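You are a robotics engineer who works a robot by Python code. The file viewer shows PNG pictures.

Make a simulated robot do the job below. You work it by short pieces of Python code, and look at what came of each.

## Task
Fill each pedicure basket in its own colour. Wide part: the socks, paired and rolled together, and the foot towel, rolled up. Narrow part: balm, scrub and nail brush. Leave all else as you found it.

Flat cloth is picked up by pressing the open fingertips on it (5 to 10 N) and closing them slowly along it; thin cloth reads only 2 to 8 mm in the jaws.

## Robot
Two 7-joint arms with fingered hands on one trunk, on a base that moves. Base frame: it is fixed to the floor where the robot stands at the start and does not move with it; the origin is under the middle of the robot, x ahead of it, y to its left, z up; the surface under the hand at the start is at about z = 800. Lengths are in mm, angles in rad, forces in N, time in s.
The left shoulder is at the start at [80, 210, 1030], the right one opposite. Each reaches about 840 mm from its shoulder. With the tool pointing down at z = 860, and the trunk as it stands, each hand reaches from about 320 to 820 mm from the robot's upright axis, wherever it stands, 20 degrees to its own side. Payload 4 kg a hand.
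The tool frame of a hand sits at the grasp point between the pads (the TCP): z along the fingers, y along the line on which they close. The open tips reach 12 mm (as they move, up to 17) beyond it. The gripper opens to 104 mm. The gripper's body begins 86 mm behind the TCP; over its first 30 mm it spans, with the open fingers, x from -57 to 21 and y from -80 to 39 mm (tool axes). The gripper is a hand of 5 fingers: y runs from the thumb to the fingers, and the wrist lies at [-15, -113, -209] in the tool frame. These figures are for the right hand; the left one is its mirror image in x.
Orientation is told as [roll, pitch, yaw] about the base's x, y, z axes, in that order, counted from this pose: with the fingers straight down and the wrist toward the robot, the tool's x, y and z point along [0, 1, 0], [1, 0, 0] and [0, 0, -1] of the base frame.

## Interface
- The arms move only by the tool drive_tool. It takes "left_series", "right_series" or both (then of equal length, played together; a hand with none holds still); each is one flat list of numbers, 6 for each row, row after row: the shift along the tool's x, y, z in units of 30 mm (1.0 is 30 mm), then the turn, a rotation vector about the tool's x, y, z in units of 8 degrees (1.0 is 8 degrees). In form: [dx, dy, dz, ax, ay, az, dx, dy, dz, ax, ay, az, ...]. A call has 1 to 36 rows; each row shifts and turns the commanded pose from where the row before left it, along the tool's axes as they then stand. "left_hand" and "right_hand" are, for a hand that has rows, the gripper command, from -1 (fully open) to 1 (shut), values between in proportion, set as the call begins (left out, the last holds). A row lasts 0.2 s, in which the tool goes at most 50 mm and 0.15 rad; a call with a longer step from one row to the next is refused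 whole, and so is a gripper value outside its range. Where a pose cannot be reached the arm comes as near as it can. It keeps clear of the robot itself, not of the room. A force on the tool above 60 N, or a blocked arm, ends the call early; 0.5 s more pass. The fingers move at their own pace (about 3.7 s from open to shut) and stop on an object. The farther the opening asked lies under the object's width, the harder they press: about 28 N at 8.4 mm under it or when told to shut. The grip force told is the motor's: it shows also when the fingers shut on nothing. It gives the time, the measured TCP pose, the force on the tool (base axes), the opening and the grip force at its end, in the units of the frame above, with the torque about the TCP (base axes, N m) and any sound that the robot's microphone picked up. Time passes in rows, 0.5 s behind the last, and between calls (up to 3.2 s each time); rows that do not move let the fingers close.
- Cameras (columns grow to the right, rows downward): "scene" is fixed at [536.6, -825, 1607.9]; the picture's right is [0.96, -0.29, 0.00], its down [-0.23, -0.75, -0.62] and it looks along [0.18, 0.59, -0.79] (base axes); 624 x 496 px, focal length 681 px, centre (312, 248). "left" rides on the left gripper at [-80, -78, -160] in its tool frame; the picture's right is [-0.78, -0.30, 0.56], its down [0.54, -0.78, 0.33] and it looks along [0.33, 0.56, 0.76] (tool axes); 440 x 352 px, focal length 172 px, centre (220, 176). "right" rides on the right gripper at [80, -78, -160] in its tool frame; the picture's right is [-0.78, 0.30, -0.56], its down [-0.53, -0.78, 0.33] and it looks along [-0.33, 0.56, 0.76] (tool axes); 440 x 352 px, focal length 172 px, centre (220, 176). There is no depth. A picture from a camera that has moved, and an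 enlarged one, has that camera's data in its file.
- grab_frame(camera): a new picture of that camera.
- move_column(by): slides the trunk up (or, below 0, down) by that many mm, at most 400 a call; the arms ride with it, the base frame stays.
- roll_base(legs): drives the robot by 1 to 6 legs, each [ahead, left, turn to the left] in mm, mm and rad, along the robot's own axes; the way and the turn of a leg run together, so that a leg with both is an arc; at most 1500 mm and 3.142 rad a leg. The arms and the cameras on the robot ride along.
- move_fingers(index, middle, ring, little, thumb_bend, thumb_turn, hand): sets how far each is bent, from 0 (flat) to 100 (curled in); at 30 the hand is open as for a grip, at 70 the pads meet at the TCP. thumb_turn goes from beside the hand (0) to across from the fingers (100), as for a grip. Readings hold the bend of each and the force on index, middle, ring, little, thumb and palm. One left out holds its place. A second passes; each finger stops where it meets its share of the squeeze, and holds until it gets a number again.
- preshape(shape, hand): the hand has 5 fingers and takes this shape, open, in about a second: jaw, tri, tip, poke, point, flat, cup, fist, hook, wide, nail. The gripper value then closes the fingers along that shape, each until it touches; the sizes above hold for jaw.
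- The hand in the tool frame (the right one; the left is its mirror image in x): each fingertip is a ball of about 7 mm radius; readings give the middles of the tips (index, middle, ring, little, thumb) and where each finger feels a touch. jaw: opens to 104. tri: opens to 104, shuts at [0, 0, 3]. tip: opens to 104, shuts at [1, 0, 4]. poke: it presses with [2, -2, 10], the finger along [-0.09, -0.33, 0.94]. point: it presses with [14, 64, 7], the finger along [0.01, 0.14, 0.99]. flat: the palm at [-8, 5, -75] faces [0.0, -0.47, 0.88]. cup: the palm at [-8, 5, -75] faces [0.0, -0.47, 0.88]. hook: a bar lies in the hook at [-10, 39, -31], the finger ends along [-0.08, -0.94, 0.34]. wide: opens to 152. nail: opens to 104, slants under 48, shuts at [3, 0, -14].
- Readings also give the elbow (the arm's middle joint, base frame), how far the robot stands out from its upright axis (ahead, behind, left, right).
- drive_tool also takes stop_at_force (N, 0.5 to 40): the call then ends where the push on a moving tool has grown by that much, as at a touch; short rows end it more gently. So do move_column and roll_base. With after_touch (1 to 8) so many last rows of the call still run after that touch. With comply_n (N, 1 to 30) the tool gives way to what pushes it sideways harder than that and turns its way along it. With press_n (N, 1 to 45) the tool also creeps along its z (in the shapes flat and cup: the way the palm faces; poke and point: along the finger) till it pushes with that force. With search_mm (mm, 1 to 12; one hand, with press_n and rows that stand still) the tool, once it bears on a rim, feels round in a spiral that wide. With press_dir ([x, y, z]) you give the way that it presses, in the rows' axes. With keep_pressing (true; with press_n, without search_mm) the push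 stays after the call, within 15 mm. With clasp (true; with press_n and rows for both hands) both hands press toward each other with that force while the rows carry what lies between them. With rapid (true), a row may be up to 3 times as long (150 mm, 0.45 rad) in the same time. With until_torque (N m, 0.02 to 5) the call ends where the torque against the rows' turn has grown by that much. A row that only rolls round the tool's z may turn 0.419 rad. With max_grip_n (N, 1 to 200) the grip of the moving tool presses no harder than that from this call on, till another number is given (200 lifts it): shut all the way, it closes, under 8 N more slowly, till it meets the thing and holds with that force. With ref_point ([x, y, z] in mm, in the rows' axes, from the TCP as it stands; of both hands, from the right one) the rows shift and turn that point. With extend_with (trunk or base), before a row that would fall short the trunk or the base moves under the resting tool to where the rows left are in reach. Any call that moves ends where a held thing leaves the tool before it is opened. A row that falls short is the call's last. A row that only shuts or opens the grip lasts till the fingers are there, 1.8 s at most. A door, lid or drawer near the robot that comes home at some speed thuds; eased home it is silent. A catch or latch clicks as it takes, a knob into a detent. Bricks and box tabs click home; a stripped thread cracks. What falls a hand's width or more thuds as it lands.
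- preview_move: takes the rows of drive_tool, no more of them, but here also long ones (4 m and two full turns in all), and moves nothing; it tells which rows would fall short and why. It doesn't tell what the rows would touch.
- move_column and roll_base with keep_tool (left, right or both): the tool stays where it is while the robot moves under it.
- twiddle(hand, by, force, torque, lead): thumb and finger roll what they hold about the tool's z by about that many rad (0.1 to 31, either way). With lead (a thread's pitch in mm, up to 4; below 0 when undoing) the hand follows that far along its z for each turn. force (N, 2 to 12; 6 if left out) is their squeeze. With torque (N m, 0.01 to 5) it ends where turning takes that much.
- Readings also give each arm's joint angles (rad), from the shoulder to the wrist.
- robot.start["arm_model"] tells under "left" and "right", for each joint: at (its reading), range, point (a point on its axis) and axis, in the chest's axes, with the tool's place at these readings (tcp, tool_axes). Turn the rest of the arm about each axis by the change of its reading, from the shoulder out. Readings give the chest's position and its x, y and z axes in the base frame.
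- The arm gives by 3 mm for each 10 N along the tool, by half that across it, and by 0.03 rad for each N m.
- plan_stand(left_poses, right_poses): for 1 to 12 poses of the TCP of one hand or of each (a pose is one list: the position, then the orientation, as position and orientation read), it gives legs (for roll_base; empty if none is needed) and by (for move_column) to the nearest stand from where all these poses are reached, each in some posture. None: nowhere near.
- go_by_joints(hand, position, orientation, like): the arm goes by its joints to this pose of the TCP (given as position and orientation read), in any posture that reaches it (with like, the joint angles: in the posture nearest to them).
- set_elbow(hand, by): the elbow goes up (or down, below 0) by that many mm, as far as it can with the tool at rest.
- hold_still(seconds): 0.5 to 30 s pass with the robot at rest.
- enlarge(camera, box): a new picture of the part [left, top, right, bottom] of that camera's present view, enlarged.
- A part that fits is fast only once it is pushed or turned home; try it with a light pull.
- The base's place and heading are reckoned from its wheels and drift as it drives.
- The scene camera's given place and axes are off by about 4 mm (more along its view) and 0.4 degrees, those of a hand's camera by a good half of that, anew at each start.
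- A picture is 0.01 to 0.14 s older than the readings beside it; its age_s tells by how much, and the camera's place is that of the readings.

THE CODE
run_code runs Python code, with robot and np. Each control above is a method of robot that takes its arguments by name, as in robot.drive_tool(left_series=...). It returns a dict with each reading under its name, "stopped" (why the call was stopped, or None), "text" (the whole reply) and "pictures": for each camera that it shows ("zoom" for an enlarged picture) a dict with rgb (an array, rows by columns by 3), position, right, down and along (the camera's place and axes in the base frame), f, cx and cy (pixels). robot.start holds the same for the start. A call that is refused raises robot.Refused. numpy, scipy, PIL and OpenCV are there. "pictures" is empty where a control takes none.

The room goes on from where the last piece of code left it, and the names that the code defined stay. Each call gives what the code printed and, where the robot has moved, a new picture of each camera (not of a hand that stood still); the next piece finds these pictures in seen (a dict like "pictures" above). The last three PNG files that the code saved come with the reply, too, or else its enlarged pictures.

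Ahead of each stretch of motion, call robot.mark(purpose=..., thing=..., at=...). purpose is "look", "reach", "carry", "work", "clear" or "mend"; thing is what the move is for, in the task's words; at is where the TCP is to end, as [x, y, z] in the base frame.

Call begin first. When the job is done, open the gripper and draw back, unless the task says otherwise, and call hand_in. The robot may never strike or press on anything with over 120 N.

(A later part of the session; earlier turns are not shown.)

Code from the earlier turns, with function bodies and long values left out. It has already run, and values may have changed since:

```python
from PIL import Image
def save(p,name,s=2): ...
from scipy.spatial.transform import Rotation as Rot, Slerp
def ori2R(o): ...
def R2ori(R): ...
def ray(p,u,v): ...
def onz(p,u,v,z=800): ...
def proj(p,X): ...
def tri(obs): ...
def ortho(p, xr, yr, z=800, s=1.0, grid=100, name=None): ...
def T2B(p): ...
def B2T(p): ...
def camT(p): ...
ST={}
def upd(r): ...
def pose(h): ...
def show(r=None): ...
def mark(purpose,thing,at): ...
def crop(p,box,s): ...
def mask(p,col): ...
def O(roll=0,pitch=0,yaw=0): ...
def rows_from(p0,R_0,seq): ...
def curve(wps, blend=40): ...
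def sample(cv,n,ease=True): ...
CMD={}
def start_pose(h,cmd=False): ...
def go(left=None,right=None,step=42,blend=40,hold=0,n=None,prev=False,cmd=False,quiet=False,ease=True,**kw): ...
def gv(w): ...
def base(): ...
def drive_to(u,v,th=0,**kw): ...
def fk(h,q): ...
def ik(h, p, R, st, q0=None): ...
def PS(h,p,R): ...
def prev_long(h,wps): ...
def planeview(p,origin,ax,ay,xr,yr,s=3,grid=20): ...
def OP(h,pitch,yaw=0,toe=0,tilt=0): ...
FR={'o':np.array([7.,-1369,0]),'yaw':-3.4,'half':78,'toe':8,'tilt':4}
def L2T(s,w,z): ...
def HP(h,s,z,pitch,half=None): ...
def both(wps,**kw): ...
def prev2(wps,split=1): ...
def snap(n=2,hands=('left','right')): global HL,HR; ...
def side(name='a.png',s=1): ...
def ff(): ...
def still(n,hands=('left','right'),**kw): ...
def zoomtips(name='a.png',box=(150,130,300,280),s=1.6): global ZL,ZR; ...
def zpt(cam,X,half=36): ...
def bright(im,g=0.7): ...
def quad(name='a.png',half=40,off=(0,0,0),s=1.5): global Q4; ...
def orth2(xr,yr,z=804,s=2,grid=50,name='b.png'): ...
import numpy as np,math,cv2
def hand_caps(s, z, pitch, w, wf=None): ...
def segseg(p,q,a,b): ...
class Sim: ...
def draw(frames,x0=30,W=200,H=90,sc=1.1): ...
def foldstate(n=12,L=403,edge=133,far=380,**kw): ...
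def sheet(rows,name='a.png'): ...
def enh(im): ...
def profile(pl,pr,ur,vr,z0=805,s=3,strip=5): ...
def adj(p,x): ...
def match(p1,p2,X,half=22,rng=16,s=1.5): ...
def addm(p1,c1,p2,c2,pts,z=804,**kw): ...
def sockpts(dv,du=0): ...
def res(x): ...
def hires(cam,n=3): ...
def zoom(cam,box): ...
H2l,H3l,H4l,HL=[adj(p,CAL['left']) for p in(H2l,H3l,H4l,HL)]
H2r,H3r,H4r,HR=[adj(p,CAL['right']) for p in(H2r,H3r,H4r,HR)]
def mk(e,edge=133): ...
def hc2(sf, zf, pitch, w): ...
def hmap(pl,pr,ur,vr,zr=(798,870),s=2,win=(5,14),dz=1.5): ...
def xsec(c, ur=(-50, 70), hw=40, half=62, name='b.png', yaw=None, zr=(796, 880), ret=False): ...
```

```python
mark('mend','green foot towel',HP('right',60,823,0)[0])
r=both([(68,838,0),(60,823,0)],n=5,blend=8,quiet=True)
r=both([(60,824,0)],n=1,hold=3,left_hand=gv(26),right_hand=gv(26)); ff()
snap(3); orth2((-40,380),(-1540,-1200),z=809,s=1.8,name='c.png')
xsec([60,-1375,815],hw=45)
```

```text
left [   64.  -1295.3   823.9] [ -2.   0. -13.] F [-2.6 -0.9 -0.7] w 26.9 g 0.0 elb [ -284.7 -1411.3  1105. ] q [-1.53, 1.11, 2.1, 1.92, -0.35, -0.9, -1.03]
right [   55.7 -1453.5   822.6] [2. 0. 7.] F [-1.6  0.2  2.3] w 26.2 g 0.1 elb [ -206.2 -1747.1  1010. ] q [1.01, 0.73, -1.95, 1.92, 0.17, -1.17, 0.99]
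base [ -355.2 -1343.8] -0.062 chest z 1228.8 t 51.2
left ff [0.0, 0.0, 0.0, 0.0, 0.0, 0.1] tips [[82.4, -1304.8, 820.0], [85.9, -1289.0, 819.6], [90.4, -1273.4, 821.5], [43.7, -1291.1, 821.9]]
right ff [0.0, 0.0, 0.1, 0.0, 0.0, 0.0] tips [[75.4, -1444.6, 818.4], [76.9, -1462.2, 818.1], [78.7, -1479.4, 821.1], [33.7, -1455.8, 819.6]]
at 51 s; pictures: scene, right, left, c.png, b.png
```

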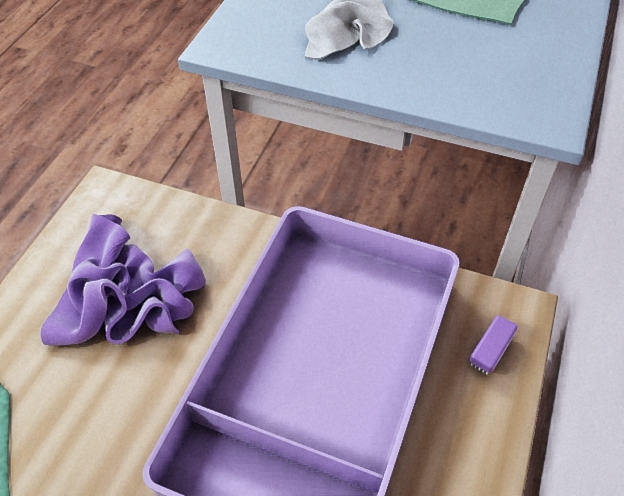

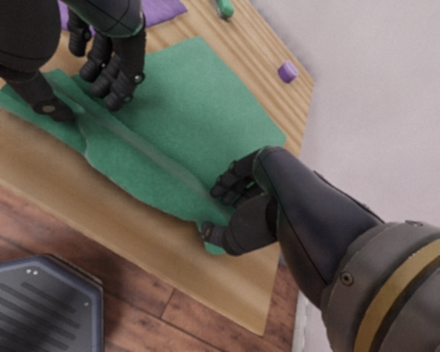

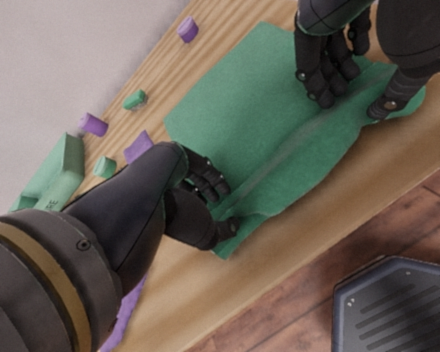

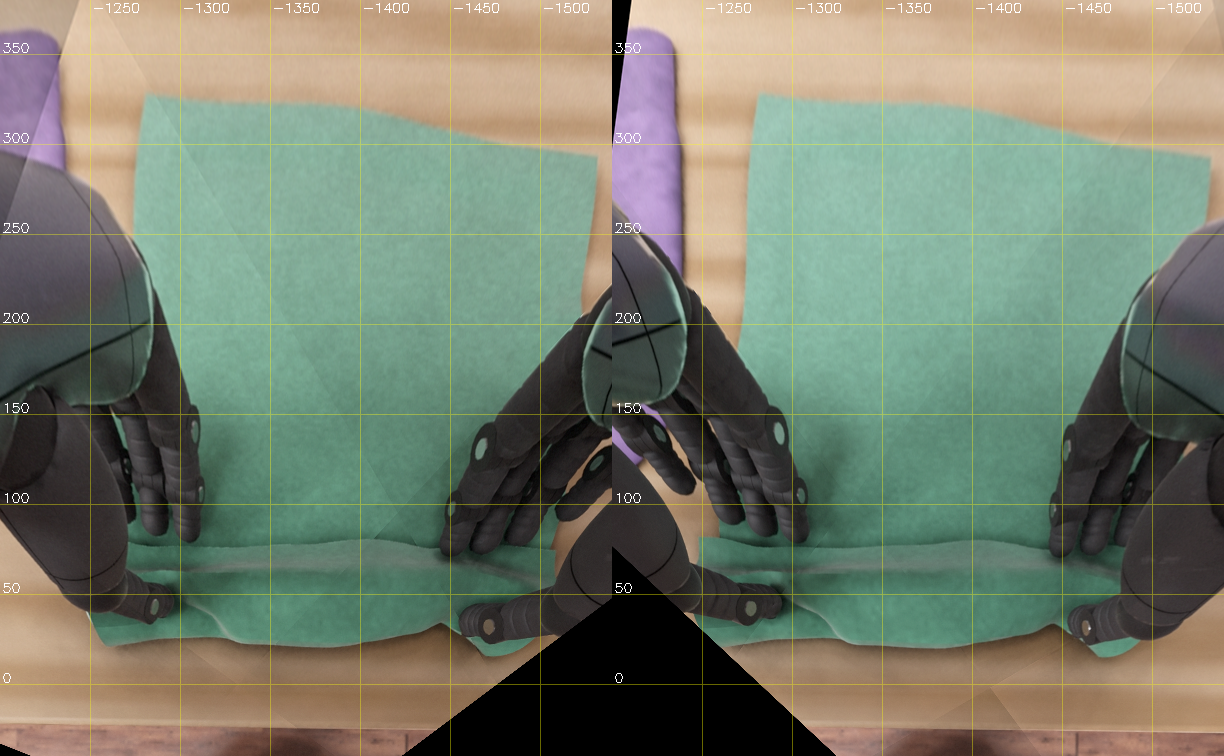

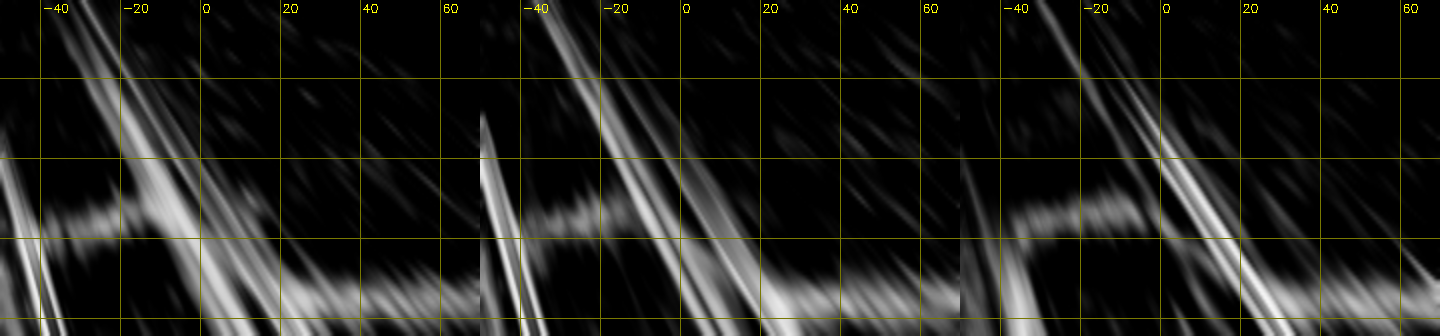

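```python
FR.update(o=np.array([0.,-1371,0]),yaw=-4.0,half=79,toe=10,tilt=2)
mark('work','green foot towel',HP('right',6,821,4)[0])
r=both([(58,840,4),(46,840,5),(44,824,5)],n=7,blend=8,quiet=True)
r=still(3,press_n=4); ff()
r=both([(6,pose('left')[0][2],5)],n=7,press_n=4); ff()
snap(3); orth2((-40,380),(-1540,-1200),z=809,s=1.8,name='c.png')
xsec([20,-1375,815],hw=45)
```

```text
left [   49.9 -1295.8   821. ] [ -3.   5. -14.] F [0.5 0.4 0.3] w 26.9 g 0.1 elb [ -277.9 -1413.7  1109. ] q [-1.5, 1.13, 2.09, 1.92, -0.42, -0.98, -1.02]
right [   37.9 -1452.9   821.7] [3. 5. 6.] F [-1.9  0.4  1.5] w 25.8 g 0.2 elb [ -206.6 -1744.9  1008. ] q [1.01, 0.72, -1.93, 1.94, 0.24, -1.25, 0.98]
base [ -355.2 -1343.8] -0.062 chest z 1228.8 t 53.8
left ff [0.0, 0.1, 0.0, 0.1, 0.1, 0.0] tips [[67.7, -1305.7, 815.7], [71.5, -1289.3, 815.8], [76.6, -1274.6, 816.5], [29.6, -1291.1, 820.6]]
right ff [0.1, 0.1, 0.0, 0.0, 0.0, 0.0] tips [[56.6, -1444.4, 816.0], [58.5, -1462.0, 815.5], [60.2, -1479.3, 818.3], [16.6, -1454.9, 819.7]]
left [   11.8 -1292.3   819.5] [ -3.   5. -14.] F [-0.3  0.   1.5] w 28.5 g 8.5 elb [ -314.7 -1411.2  1114. ] q [-1.64, 1.14, 2.19, 2.01, -0.36, -0.95, -1.02]
right [    1.1 -1450.4   820.9] [3. 5. 6.] F [ 2.5 -0.3  2.4] w 25.9 g 0.1 elb [ -226.2 -1752.   1008. ] q [1.11, 0.71, -2.09, 2.03, 0.15, -1.27, 1.04]
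base [ -355.2 -1343.8] -0.062 chest z 1228.8 t 55.7
left ff [0.1, 0.0, 0.0, 0.0, 0.1, 0.1] tips [[29.3, -1302.5, 815.5], [32.6, -1286.5, 813.5], [38.2, -1270.0, 816.7], [-7.5, -1287.4, 818.9]]
right ff [0.1, 0.0, 0.0, 0.0, 0.0, 0.1] tips [[19.7, -1441.1, 815.1], [21.9, -1459.0, 816.4], [23.4, -1476.8, 817.5], [-20.2, -1452.4, 818.9]]
at 57 s; pictures: scene, right, left, c.png, b.png
```

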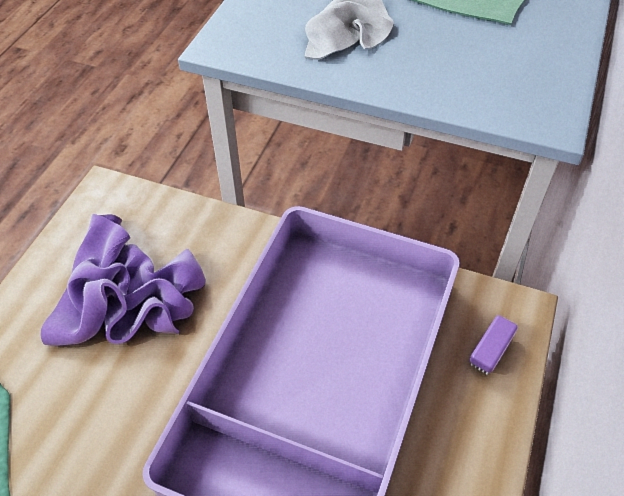

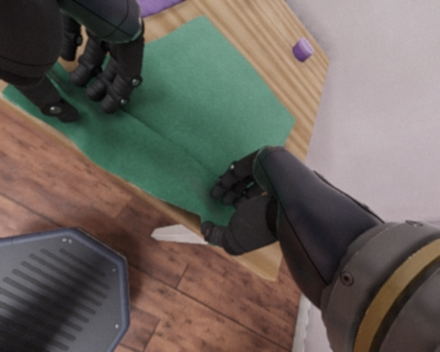

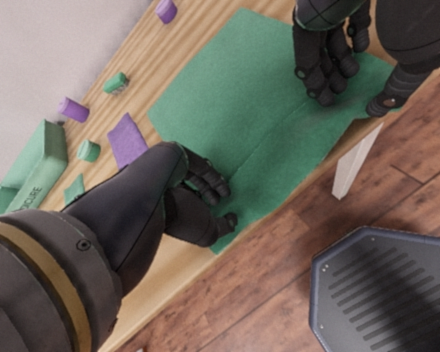

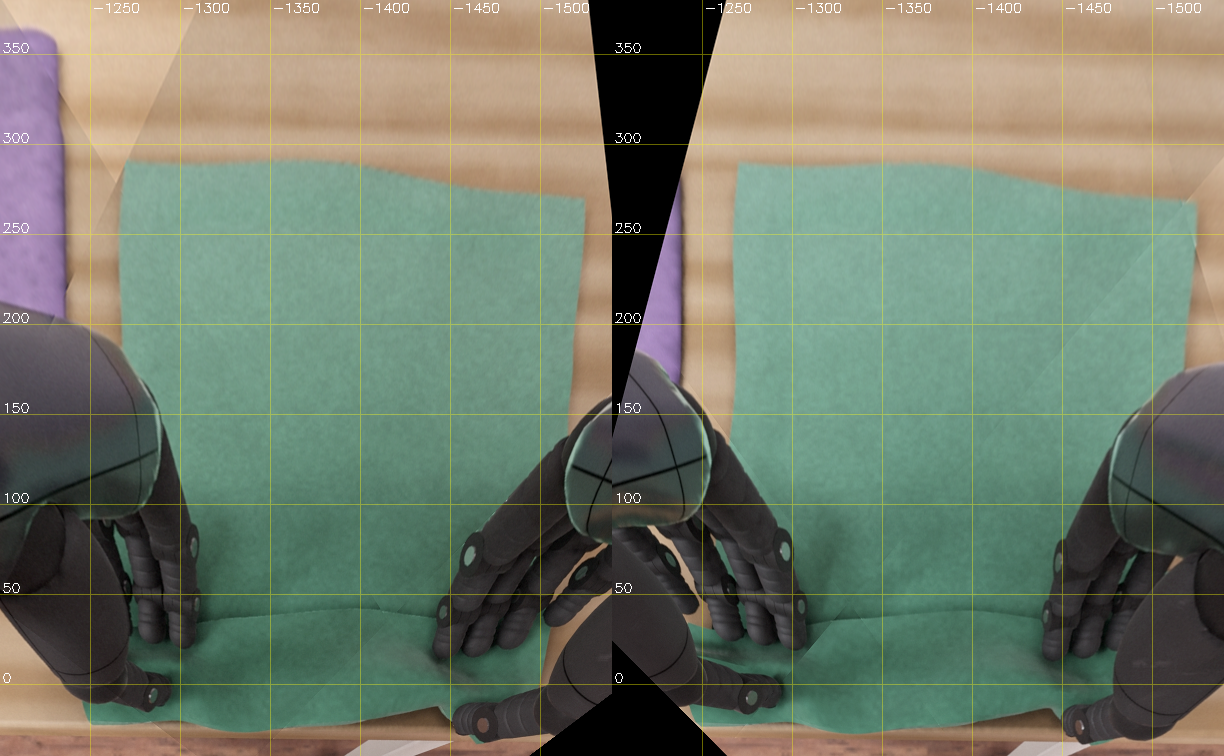

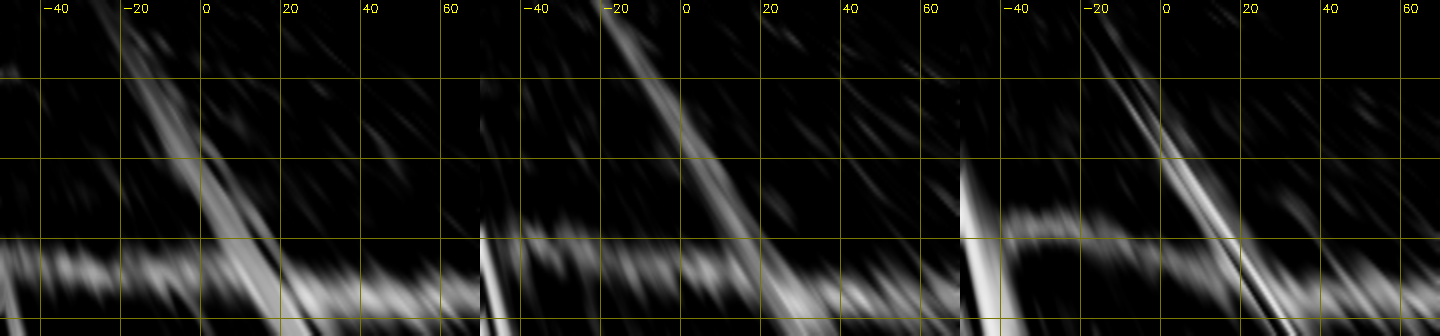

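```python
show()
FR.update(o=np.array([0.,-1371,0]),yaw=-2.5,half=79,toe=10,tilt=2)
mark('work','green foot towel',HP('right',-14,818,-5)[0])
r=both([(4,838,3),(-14,838,-4),(-14,821,-6)],n=8,blend=8,left_hand=gv(22),right_hand=gv(22),quiet=True)
r=still(4,press_n=5); ff()
zoomtips(box=(0,40,320,296),s=1.8)
```

```text
left [   11.8 -1292.3   819.5] [ -3.   5. -14.] F [-0.3  0.   1.5] w 28.5 g 8.5 elb [ -314.7 -1411.2  1114. ] q [-1.64, 1.14, 2.19, 2.01, -0.36, -0.95, -1.02]
right [    1.1 -1450.4   820.9] [3. 5. 6.] F [ 2.5 -0.3  2.4] w 25.9 g 0.1 elb [ -226.2 -1752.   1008. ] q [1.11, 0.71, -2.09, 2.03, 0.15, -1.27, 1.04]
base [ -355.2 -1343.8] -0.062 chest z 1228.8 t 55.7
STOPPED stopped in row 6 (right hand): the held thing left the tool; the commanded pose is now the measured one
left [  -10.2 -1292.4   826.8] [ -1.  -3. -13.] F [-0.5 -1.1  0.9] w 22.2 g 0.1 elb [ -302.1 -1433.1  1186. ] q [-1.61, 1.38, 2.47, 2.11, 0.07, -0.78, -1.58]
right [  -15.5 -1450.3   828.7] [ 2. -4.  8.] F [ 0.4  2.5 -0.1] w 21.0 g 0.1 elb [ -243.7 -1768.8  1020. ] q [1.24, 0.75, -2.34, 2.12, -0.12, -1.2, 1.19]
base [ -355.2 -1343.8] -0.062 chest z 1229.0 t 60.4
left ff [0.0, 0.0, 0.1, 0.1, 0.0, 0.1] tips [[5.8, -1301.5, 824.2], [9.9, -1286.0, 823.9], [14.3, -1269.3, 827.6], [-28.7, -1287.9, 822.3]]
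right ff [0.0, 0.1, 0.0, 0.0, 0.1, 0.1] tips [[1.5, -1442.1, 826.0], [3.3, -1458.9, 825.5], [6.9, -1475.5, 828.9], [-34.9, -1453.0, 825.2]]
at 60 s; pictures: scene, right, left, a.png
```

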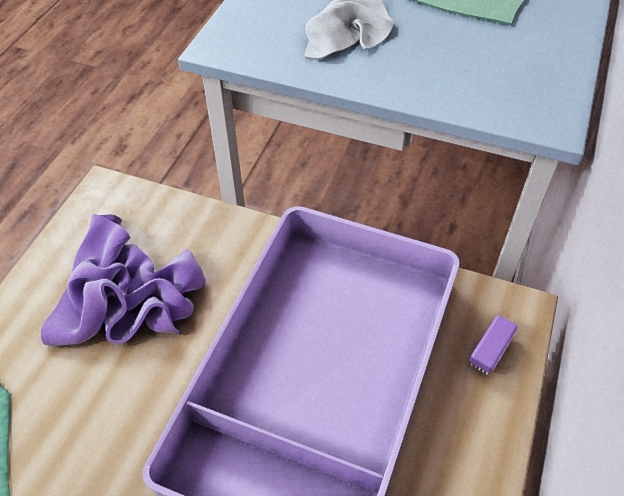

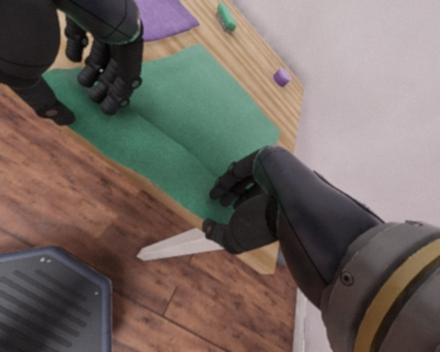

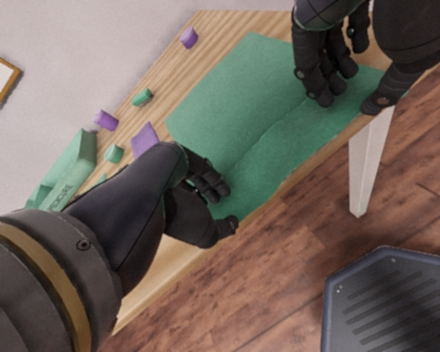

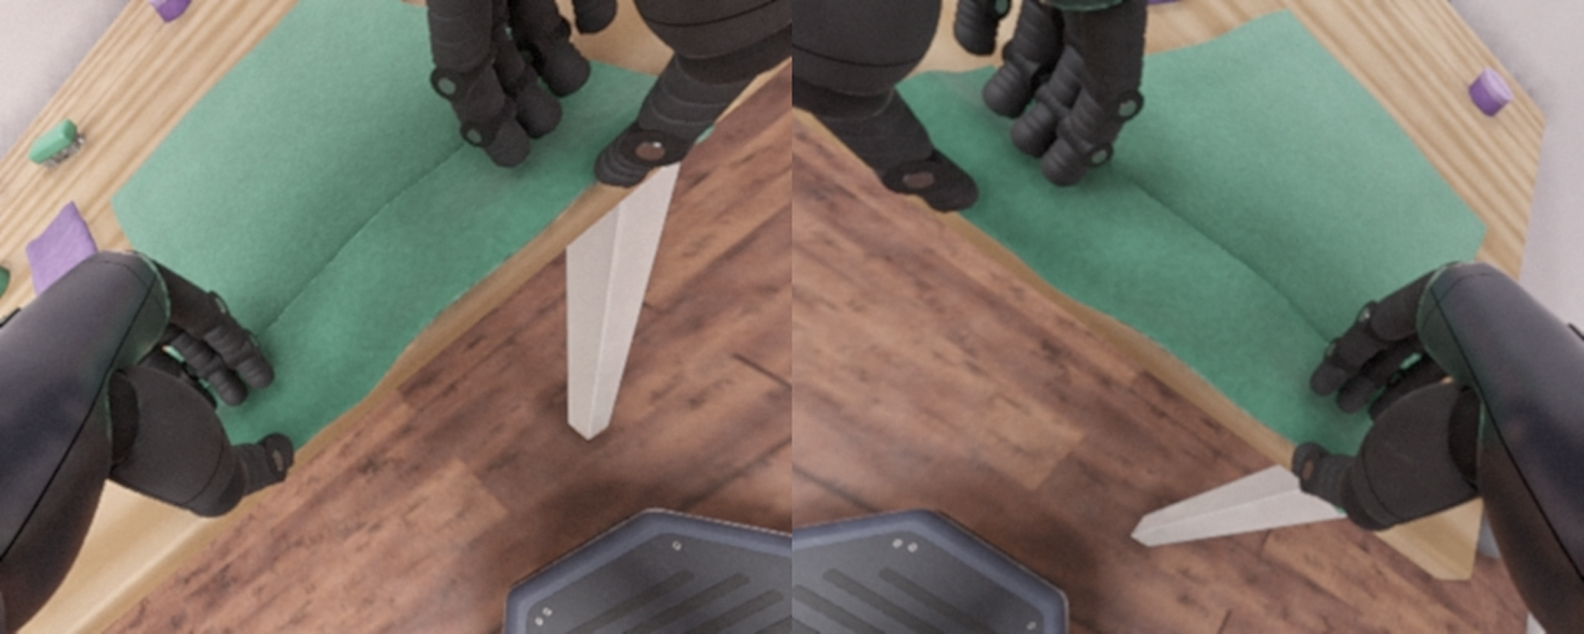

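```python
snap(3)
def tipsdraw(im,xr,yr,s):
    for h in('left','right'):
        for t in np.array(ST[h+'_fingertips'])[[0,1,2,4]]:
            X=pose(h)[0]+pose(h)[1]@t;cv2.circle(im,(int((yr[1]-X[1])*s),int((xr[1]-X[0])*s)),int(7*s),(255,60,60),1)
    return im
def orth2(xr,yr,z=804,s=2,grid=50,name='b.png'):
    Image.fromarray(np.hstack([tipsdraw(bright(ortho(p,xr,yr,z=z,s=s,grid=grid),.85),xr,yr,s) for p in(HL,HR)])).save(name)
orth2((-60,100),(-1540,-1210),z=811,s=2.4,grid=25)
```

```text
at 60 s; pictures: b.png
```

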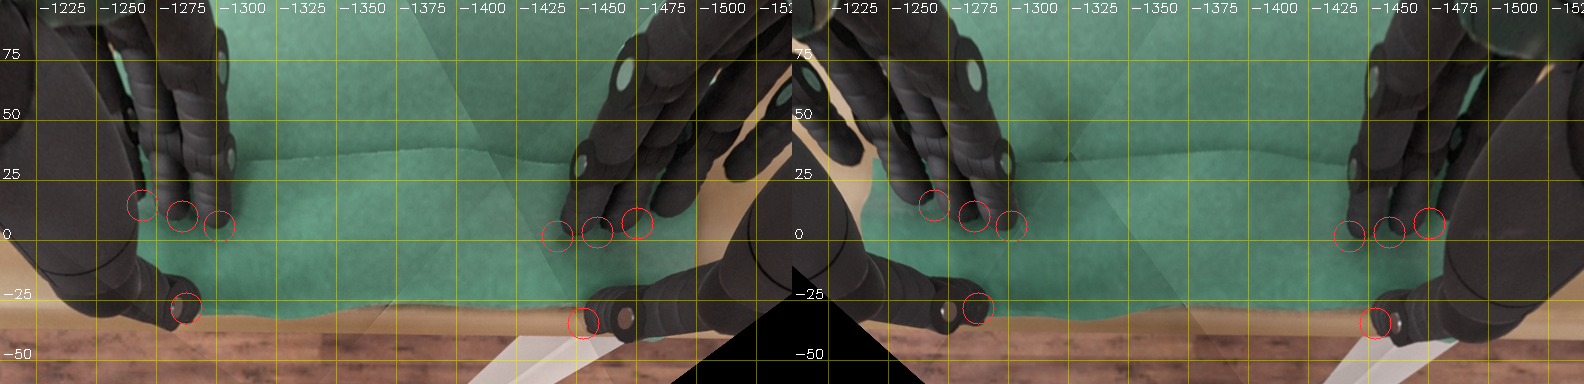

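```python
def OK(r):
    if r['stopped']: raise SystemExit('stopped: '+str(r['stopped']))
    return r
mark('work','green foot towel',[-21,-1450,815])
Rl=OP('left',-14,-2.5,10,2);Rr=OP('right',-14,-2.5,10,2)
r=OK(go(left=[([-23,-1292,826],Rl),([-23,-1292,816],Rl)],right=[([-21,-1450,826],Rr),([-21,-1450,816],Rr)],n=4,blend=4,quiet=True))
r=OK(still(3,press_n=4)); ff()
r=still(6,left_hand=1,right_hand=1,press_n=4,max_grip_n=16); ff()
quad(half=44)
```

```text
left [  -18.  -1292.2   824.8] [ -0. -11. -13.] F [-0.7 -0.   0.4] w 22.2 g 0.1 elb [ -356.7 -1415.1  1161. ] q [-1.8, 1.29, 2.56, 2.1, 0.41, -0.72, -1.66]
right [  -20.  -1449.3   814.5] [ -1. -14.   8.] F [0.3 2.5 2.5] w 21.3 g 0.0 elb [ -217.1 -1777.6  1038. ] q [1.15, 0.82, -2.56, 2.07, -0.5, -1.21, 1.55]
base [ -355.2 -1343.8] -0.062 chest z 1229.2 t 62.6
left ff [0.0, 0.0, 0.1, 0.0, 0.0, 0.1] tips [[-1.9, -1301.4, 824.5], [2.3, -1285.9, 824.5], [6.2, -1269.2, 828.7], [-35.8, -1287.8, 817.8]]
right ff [0.0, 0.1, 0.0, 0.0, 0.0, 0.0] tips [[-2.7, -1441.0, 814.9], [-0.8, -1457.8, 814.9], [2.1, -1474.3, 819.2], [-38.3, -1452.0, 807.5]]
left [  -18.1 -1292.4   823.1] [ -0. -11. -13.] F [-1.   0.3  0.7] w 0.0 g 15.9 elb [ -360.7 -1413.1  1157. ] q [-1.82, 1.27, 2.56, 2.1, 0.41, -0.71, -1.64]
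right [  -20.4 -1449.    817. ] [ -1. -14.   8.] F [-1.1  1.9  4.1] w 0.3 g 16.3 elb [ -216.5 -1778.4  1037. ] q [1.15, 0.83, -2.56, 2.08, -0.49, -1.22, 1.54]
base [ -355.2 -1343.8] -0.062 chest z 1228.7 t 68.9
left ff [0.1, 0.0, 0.0, 0.1, 0.1, 0.0] tips [[-13.5, -1301.2, 819.1], [-15.0, -1282.9, 818.5], [-12.2, -1264.9, 822.0], [-18.4, -1292.1, 820.2]]
right ff [0.0, 0.1, 0.1, 0.1, 0.0, 0.0] tips [[-13.2, -1443.4, 815.1], [-9.5, -1458.8, 815.3], [-13.9, -1476.3, 816.6], [-27.0, -1450.6, 813.5]]
at 71 s; pictures: scene, right, left, a.png
```

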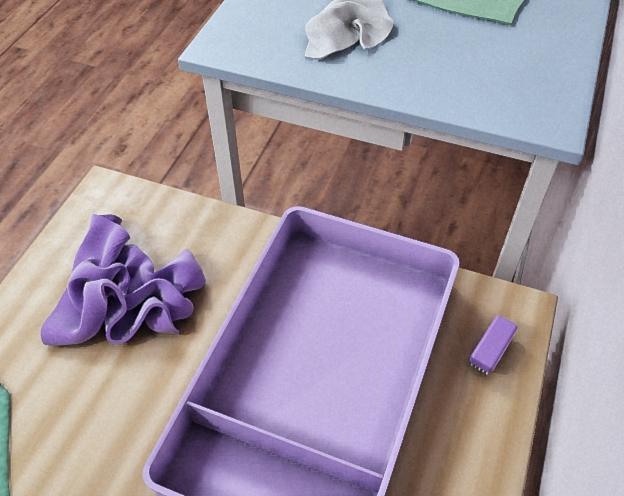

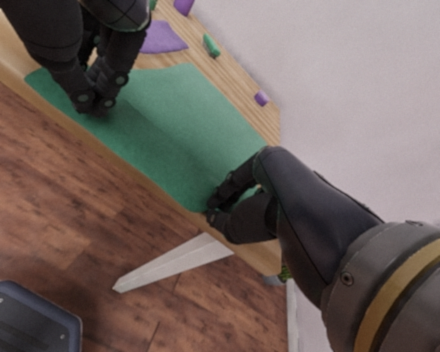

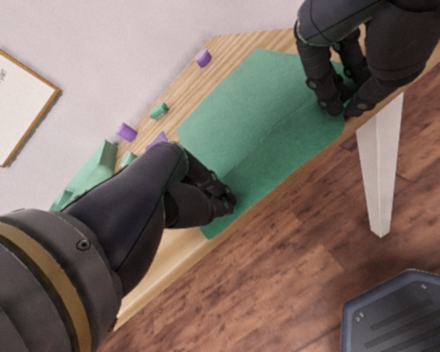

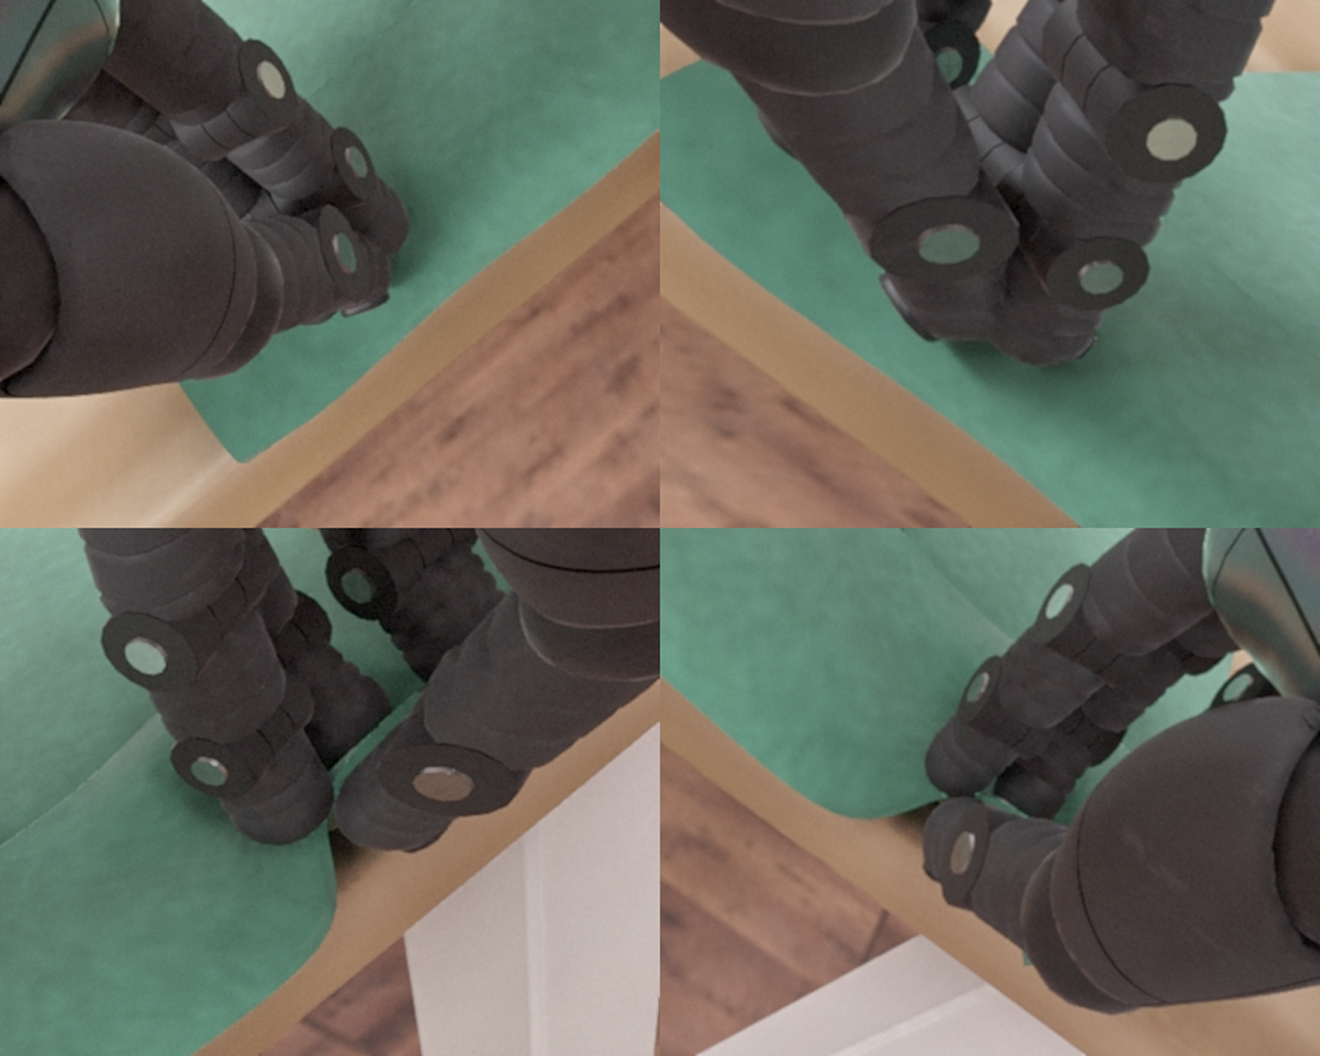

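```python
mark('mend','green foot towel',[-22,-1292,830])
Rl=OP('left',-8,-2.5,10,2)
r=go(left=[([-18,-1292,838],Rl)],n=2,left_hand=gv(24),quiet=True)
r=upd(robot.set_elbow(hand='left',by=-260)); show(r); print(r['text'][:300])
```

```text
left [  -17.8 -1292.    838. ] [ -1.  -8. -13.] F [-1.6  0.5 -0.9] w 25.3 g 0.0 elb [ -359.5 -1414.7  1163. ] q [-1.81, 1.3, 2.48, 2.15, 0.2, -0.74, -1.48]
right [  -20.5 -1448.8   817.1] [ -1. -14.   8.] F [-0.6  2.   3.8] w 0.3 g 15.6 elb [ -216.5 -1778.4  1038. ] q [1.15, 0.83, -2.56, 2.08, -0.49, -1.22, 1.54]
base [ -355.2 -1343.8] -0.062 chest z 1228.8 t 72.5
clock: 72.5
left_position: [-360.8, -978.0, 838.0]
left_orientation: [-0.012, -0.141, -0.862]
left_wrist_force: [-1.0, 1.4, -0.9]
left_moment: [-0.14, -0.21, 0.03]
left_gripper_width: 25.3
left_gripper_force: 0.0
left_shape: jaw
left_bend: [61.0, 61.0, 60.0, 61.0, 61.0, 100.0]
left_finger forces: [0
at 73 s; pictures: scene, left
```

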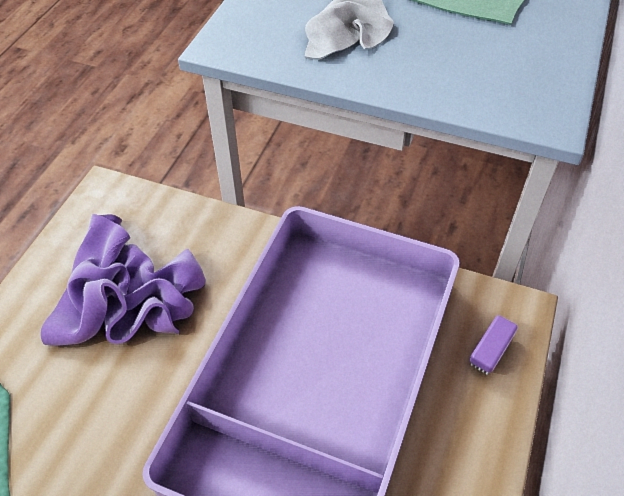

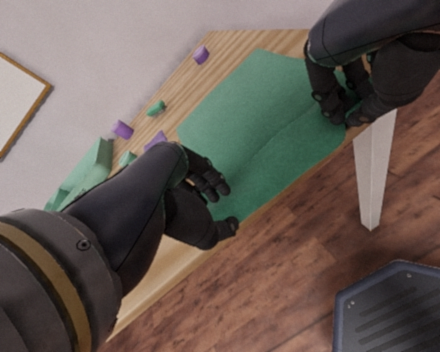

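```python
print(r['text'][-400:])
def stand(): b=base(); return (b[0],b[1],b[2],ST['chest position'][2])
def fkT(h,q,st=None):
    st=st or stand();a,B,pts=fk(h,q);Rb=Rot.from_euler('z',st[2]).as_matrix();o=np.array([st[0]+2,st[1],st[3]])
    return Rb@a+o,Rb@B,[Rb@p+o for p in pts]
Rl=OP('left',-8,-2.5,10,2)
for A,Bp in(([-10,-1270,900],[-20,-1270,890]),([20,-1240,920],[-20,-1280,885])):
    q1,e1,_=ik('left',A,Rl,stand())
    for like in([0.3,-0.2,-0.6,2.0,0,-1.1,0.1],[-0.3,-0.4,0.2,2.0,0,-1.1,-0.2],[0.8,0.4,-1.5,2.0,0.1,-1.2,0.7]):
        q2,e2,el=ik('left',Bp,Rl,stand(),like)
        path=np.array([fkT('left',q1+(q2-q1)*t)[0] for t in np.linspace(0,1,9)])
        print(np.round(q1,2).tolist(),np.round(q2,2).tolist(),round(e1,1),round(e2,1),el,path.min(0),path.max(0))
```

```text
1.5], [-0.6, -7.4, 1.8]]
right_joint angles: [1.15, 0.826, -2.559, 2.075, -0.492, -1.216, 1.545]
right_elbow: [-811.0, -1249.0, 1038.0]
trunk travel left (down, up): [-604.0, 236.0]
robot x, y, heading: [-662.1, -817.7, -0.703]
stands out: [390.0, 270.0, 290.0, 490.0]
chest position: [-661.2, -818.8, 1228.8]
chest axes: [[0.7622, -0.6474, -0.0004], [0.6474, 0.7622, 0.0009], [-0.0002, -0.001, 1.0]]
[-1.71, 1.43, 2.34, 2.33, -0.02, -0.88, -1.46] [0.2, -0.53, -0.57, 2.32, -0.33, -1.08, 0.07] 0.0 0.0 [ -428.4 -1150.    977.3] [  -20. -1270.   890.] [  170.1 -1082.9  1177. ]
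[-1.71, 1.43, 2.34, 2.33, -0.02, -0.88, -1.46] [-0.35, -0.42, -0.19, 2.33, -0.33, -1.17, 0.35] 0.0 0.0 [ -391.2 -1077.8   962.7] [  -20. -1270.   890.] [  167.6 -1140.   1149. ]
[-1.71, 1.43, 2.34, 2.33, -0.02, -0.88, -1.46] [1.25, 0.76, -2.35, 2.32, -0.2, -1.4, 1.19] 0.0 0.0 [-195.4 -930.7 1020.8] [  -20.  -1336.8   890. ] [  169.4 -1115.4  1482.4]
[-1.52, 1.37, 2.18, 2.34, -0.17, -1.08, -1.45] [0.2, -0.52, -0.61, 2.3, -0.37, -1.07, 0.11] 0.0 0.0 [ -426.5 -1148.6   976. ] [  -20. -1280.   885.] [  164.4 -1060.7  1155.2]
[-1.52, 1.37, 2.18, 2.34, -0.17, -1.08, -1.45] [-0.37, -0.4, -0.22, 2.3, -0.37, -1.17, 0.4] 0.0 0.0 [ -385.5 -1077.    960.2] [  -20. -1280.   885.] [  163.4 -1119.4  1129.7]
[-1.52, 1.37, 2.18, 2.34, -0.17, -1.08, -1.45] [1.2, 0.73, -2.34, 2.3, -0.22, -1.42, 1.21] 0.0 0.0 [-189.  -940.3 1013.8] [  -20.  -1319.5   885. ] [  166.3 -1097.9  1442.5]
at 73 s; pictures: none, as the robot has not moved
```

```python
mark('mend','green foot towel',[-22,-1288,878])
Rl=OP('left',-12,-2.5,10,2)
OK(go(left=[([10,-1255,895],OP('left',-8,-2.5,10,2))],step=35,quiet=True))
p=PS('left',[-22,-1288,878],Rl)
r=upd(robot.go_by_joints(hand='left',position=p[:3],orientation=p[3:],like=[0.25,-0.48,-0.65,2.25,-0.35,-1.0,0.1])); CMD.clear(); show(r)
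snap(3); orth2((-60,100),(-1540,-1210),z=811,s=2.4,grid=25)
```

```text
left [  -22.1 -1287.4   878.4] [  0. -12. -13.] F [-1.2  0.5 -0.3] w 25.3 g 0.0 elb [ -450.9 -1153.5   996. ] q [0.2, -0.63, -0.61, 2.27, -0.44, -0.87, 0.12]
right [  -20.7 -1448.7   817.1] [ -1. -14.   8.] F [-0.4  3.7  4.5] w 0.2 g 15.7 elb [ -216.5 -1778.4  1037. ] q [1.15, 0.83, -2.56, 2.08, -0.49, -1.22, 1.55]
base [ -355.2 -1343.8] -0.062 chest z 1228.6 t 80.2
at 80 s; pictures: scene, left, b.png
```

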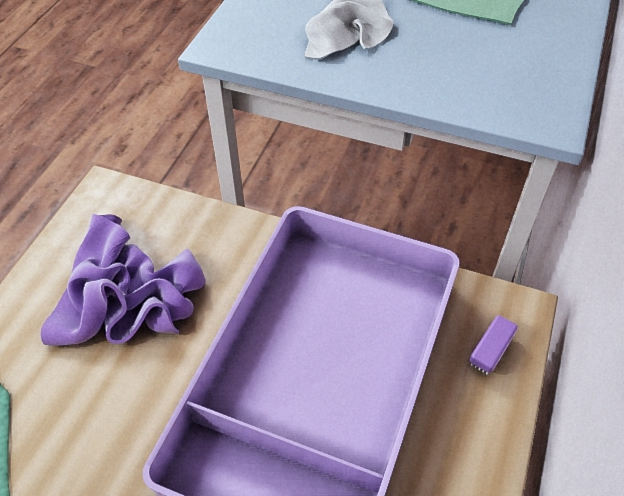

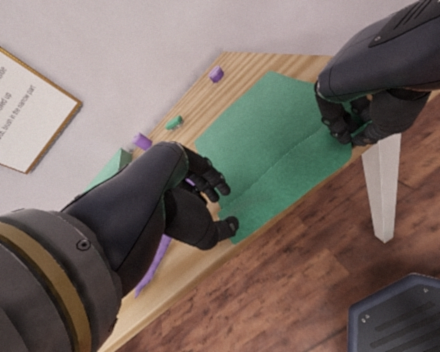

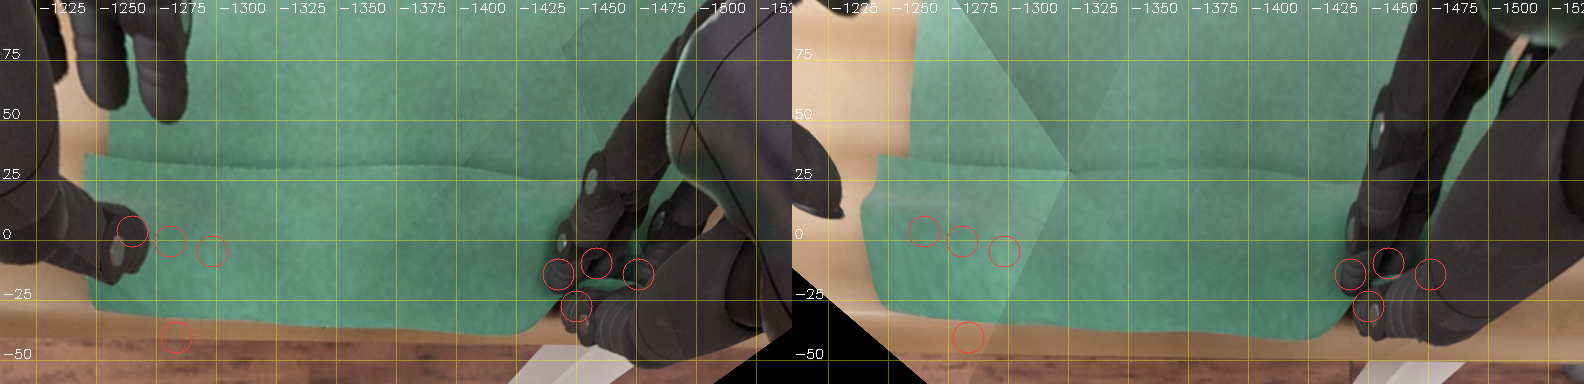

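```python
mark('mend','green foot towel',[-24,-1292,815])
Rl=OP('left',-14,-2.5,10,2)
OK(go(left=[([-24,-1292,840],Rl),([-24,-1292,817],Rl)],step=25,blend=10,quiet=True))
OK(still(3,['left'],press_n=4))
r=still(6,['left'],left_hand=1,press_n=4,max_grip_n=16); ff()
quad(half=44)
```

```text
left [  -23.5 -1291.8   814.6] [  1. -14. -13.] F [-1.6  0.4  2.3] w 25.4 g 0.1 elb [ -463.9 -1154.5  1007. ] q [0.19, -0.68, -0.52, 2.07, -0.47, -0.58, 0.19]
right [  -20.7 -1448.7   817.1] [ -1. -14.   8.] F [-0.2  3.8  4.6] w 0.2 g 15.9 elb [ -216.5 -1778.4  1038. ] q [1.15, 0.83, -2.56, 2.08, -0.49, -1.22, 1.55]
base [ -355.2 -1343.8] -0.062 chest z 1228.6 t 82.1
left [  -23.7 -1292.3   816.2] [  1. -14. -13.] F [-0.9  0.4  4.1] w 0.0 g 16.0 elb [ -463.9 -1154.5  1007. ] q [0.19, -0.68, -0.52, 2.07, -0.47, -0.58, 0.19]
right [  -20.9 -1448.6   817.1] [ -1. -14.   8.] F [0.  4.  4.5] w 0.2 g 15.5 elb [ -216.5 -1778.4  1037. ] q [1.15, 0.83, -2.56, 2.08, -0.5, -1.22, 1.55]
base [ -355.2 -1343.8] -0.062 chest z 1228.6 t 85.1
left ff [0.0, 0.0, 0.0, 0.1, 0.0, 0.0] tips [[-18.5, -1296.2, 812.1], [-19.7, -1283.0, 812.8], [-18.1, -1264.7, 815.8], [-24.9, -1290.3, 813.5]]
right ff [0.1, 0.1, 0.1, 0.1, 0.0, 0.0] tips [[-14.8, -1442.6, 814.1], [-10.0, -1458.4, 815.5], [-14.5, -1475.9, 816.7], [-28.0, -1450.3, 811.8]]
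at 85 s; pictures: scene, left, a.png
```

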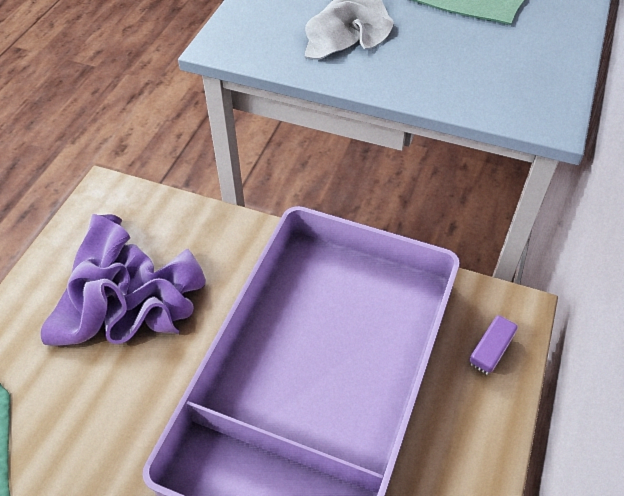

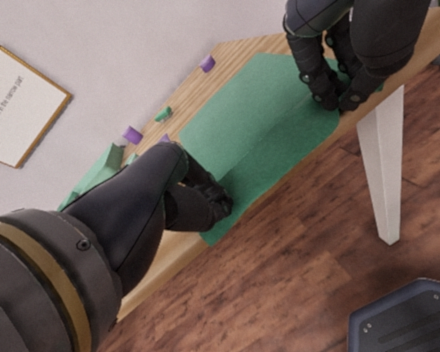

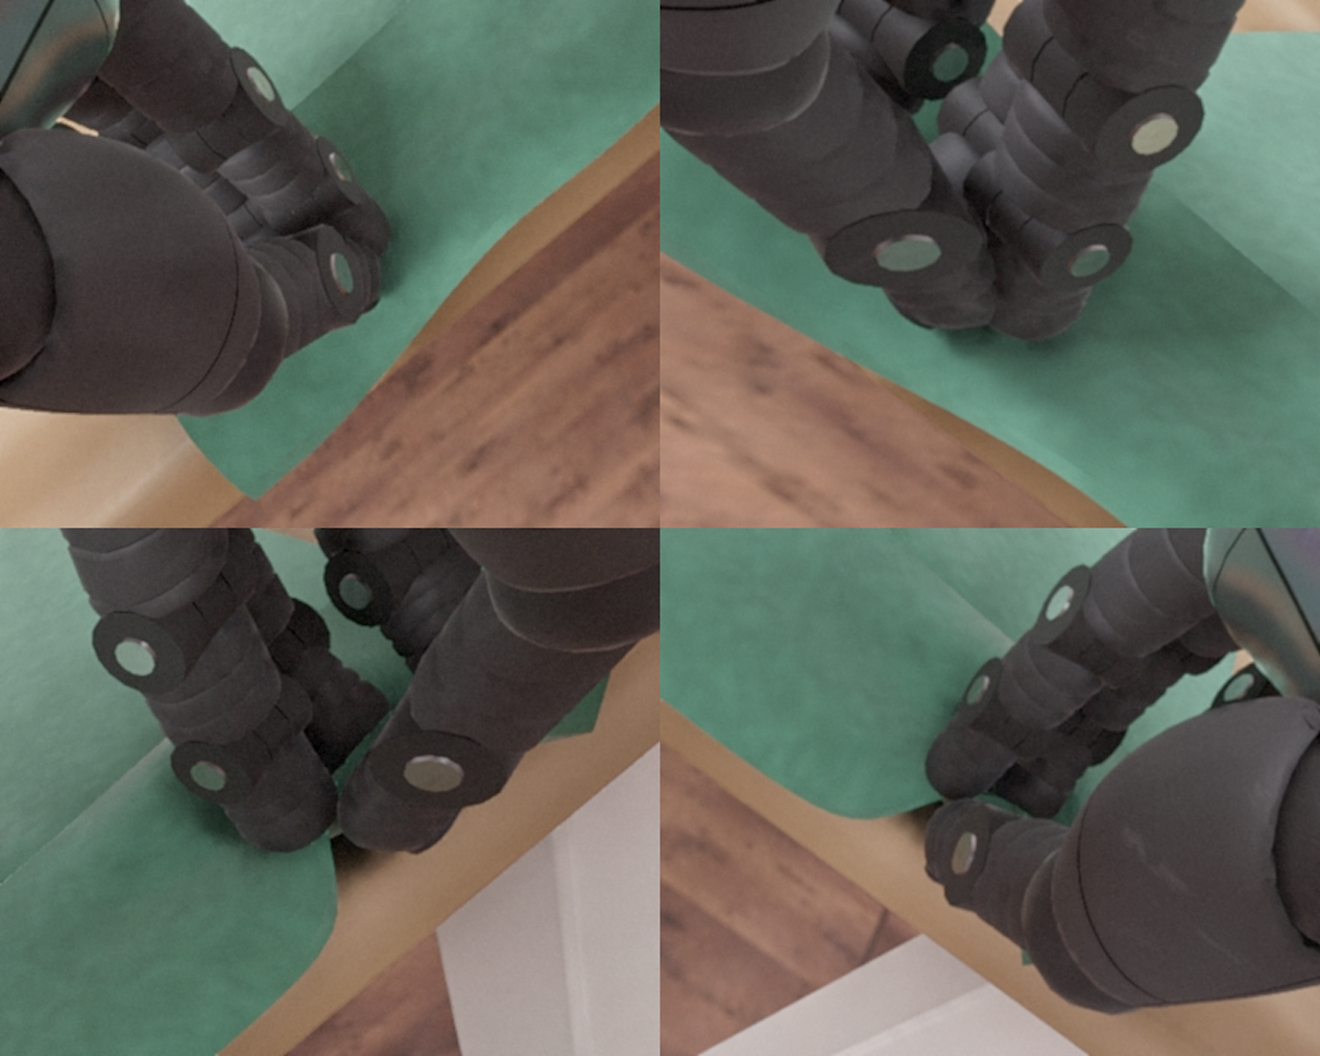

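```python
snap(3); orth2((-75,85),(-1540,-1210),z=808,s=2.4,grid=25)
xsec([-15,-1335,808],ur=(-50,60),hw=25,half=60,zr=(780,850),name='c.png')
```

```text
at 85 s; pictures: b.png, c.png
```

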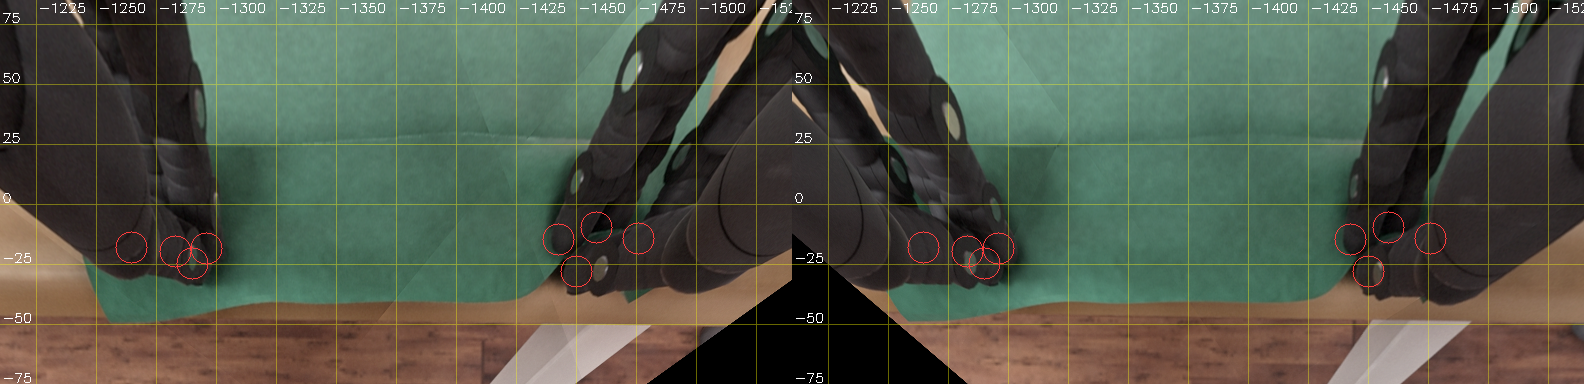

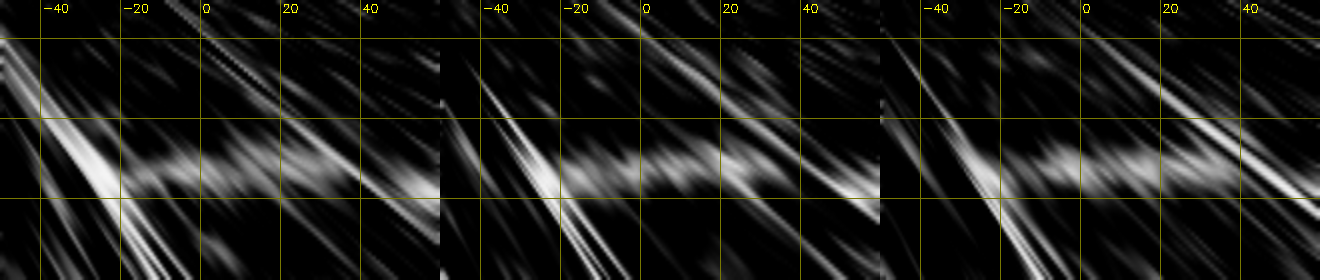

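```python
Rl=OP('left',-35,-2.5,8,2);zt=Rl[:,2];P=np.array([-39,-1290,807.])
wp=[([-28,-1292,832],OP('left',-16,-2.5,10,2)),(P-zt*34,Rl),(P,Rl)]
r=go(left=wp,step=22,blend=8,prev=True)
for pt in(-25,-35):
    print(np.round(ik('left',P,OP('left',pt,-2.5,8,2),stand())[0],2).tolist())
if 'every row' in r['text']:
    mark('mend','green foot towel',P)
    OK(go(left=wp,step=22,blend=8,left_hand=gv(32))); ff()
    quad(half=44)
```

```text
9 rows: every row is in reach
left fingertips at the last pose, as now bent (base frame): [[-374.0, -972.0, 803.0], [-367.0, -960.0, 802.0], [-356.0, -945.0, 806.0], [-350.0, -931.0, 817.0], [-375.0, -963.0, 802.0]]
[0.36, -0.91, -0.47, 1.96, -0.57, -0.06, 0.14]
[-0.55, -0.67, -0.3, 1.84, -1.7, -0.72, 1.71]
left [  -38.6 -1289.7   804.1] [  3. -35. -12.] F [-0.   2.2  1.7] w 32.5 g 0.1 elb [ -464.5 -1065.1  1019. ] q [-0.25, -0.74, -0.36, 1.83, -1.94, -0.51, 1.83]
right [  -20.9 -1448.6   817.1] [ -1. -14.   8.] F [0.5 3.4 4.4] w 0.0 g 15.4 elb [ -216.5 -1778.4  1037. ] q [1.15, 0.83, -2.56, 2.08, -0.49, -1.22, 1.55]
base [ -355.2 -1343.8] -0.062 chest z 1228.2 t 88.6
left ff [0.0, 0.1, 0.0, 0.0, 0.0, 0.0] tips [[-18.7, -1299.6, 814.3], [-16.2, -1283.1, 813.9], [-14.2, -1265.2, 818.6], [-56.3, -1285.6, 788.2]]
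right ff [0.0, 0.0, 0.0, 0.0, 0.0, 0.0] tips [[-14.8, -1442.6, 814.1], [-10.0, -1458.4, 815.5], [-14.5, -1475.9, 816.7], [-28.0, -1450.3, 811.8]]
at 89 s; pictures: scene, left, a.png
```

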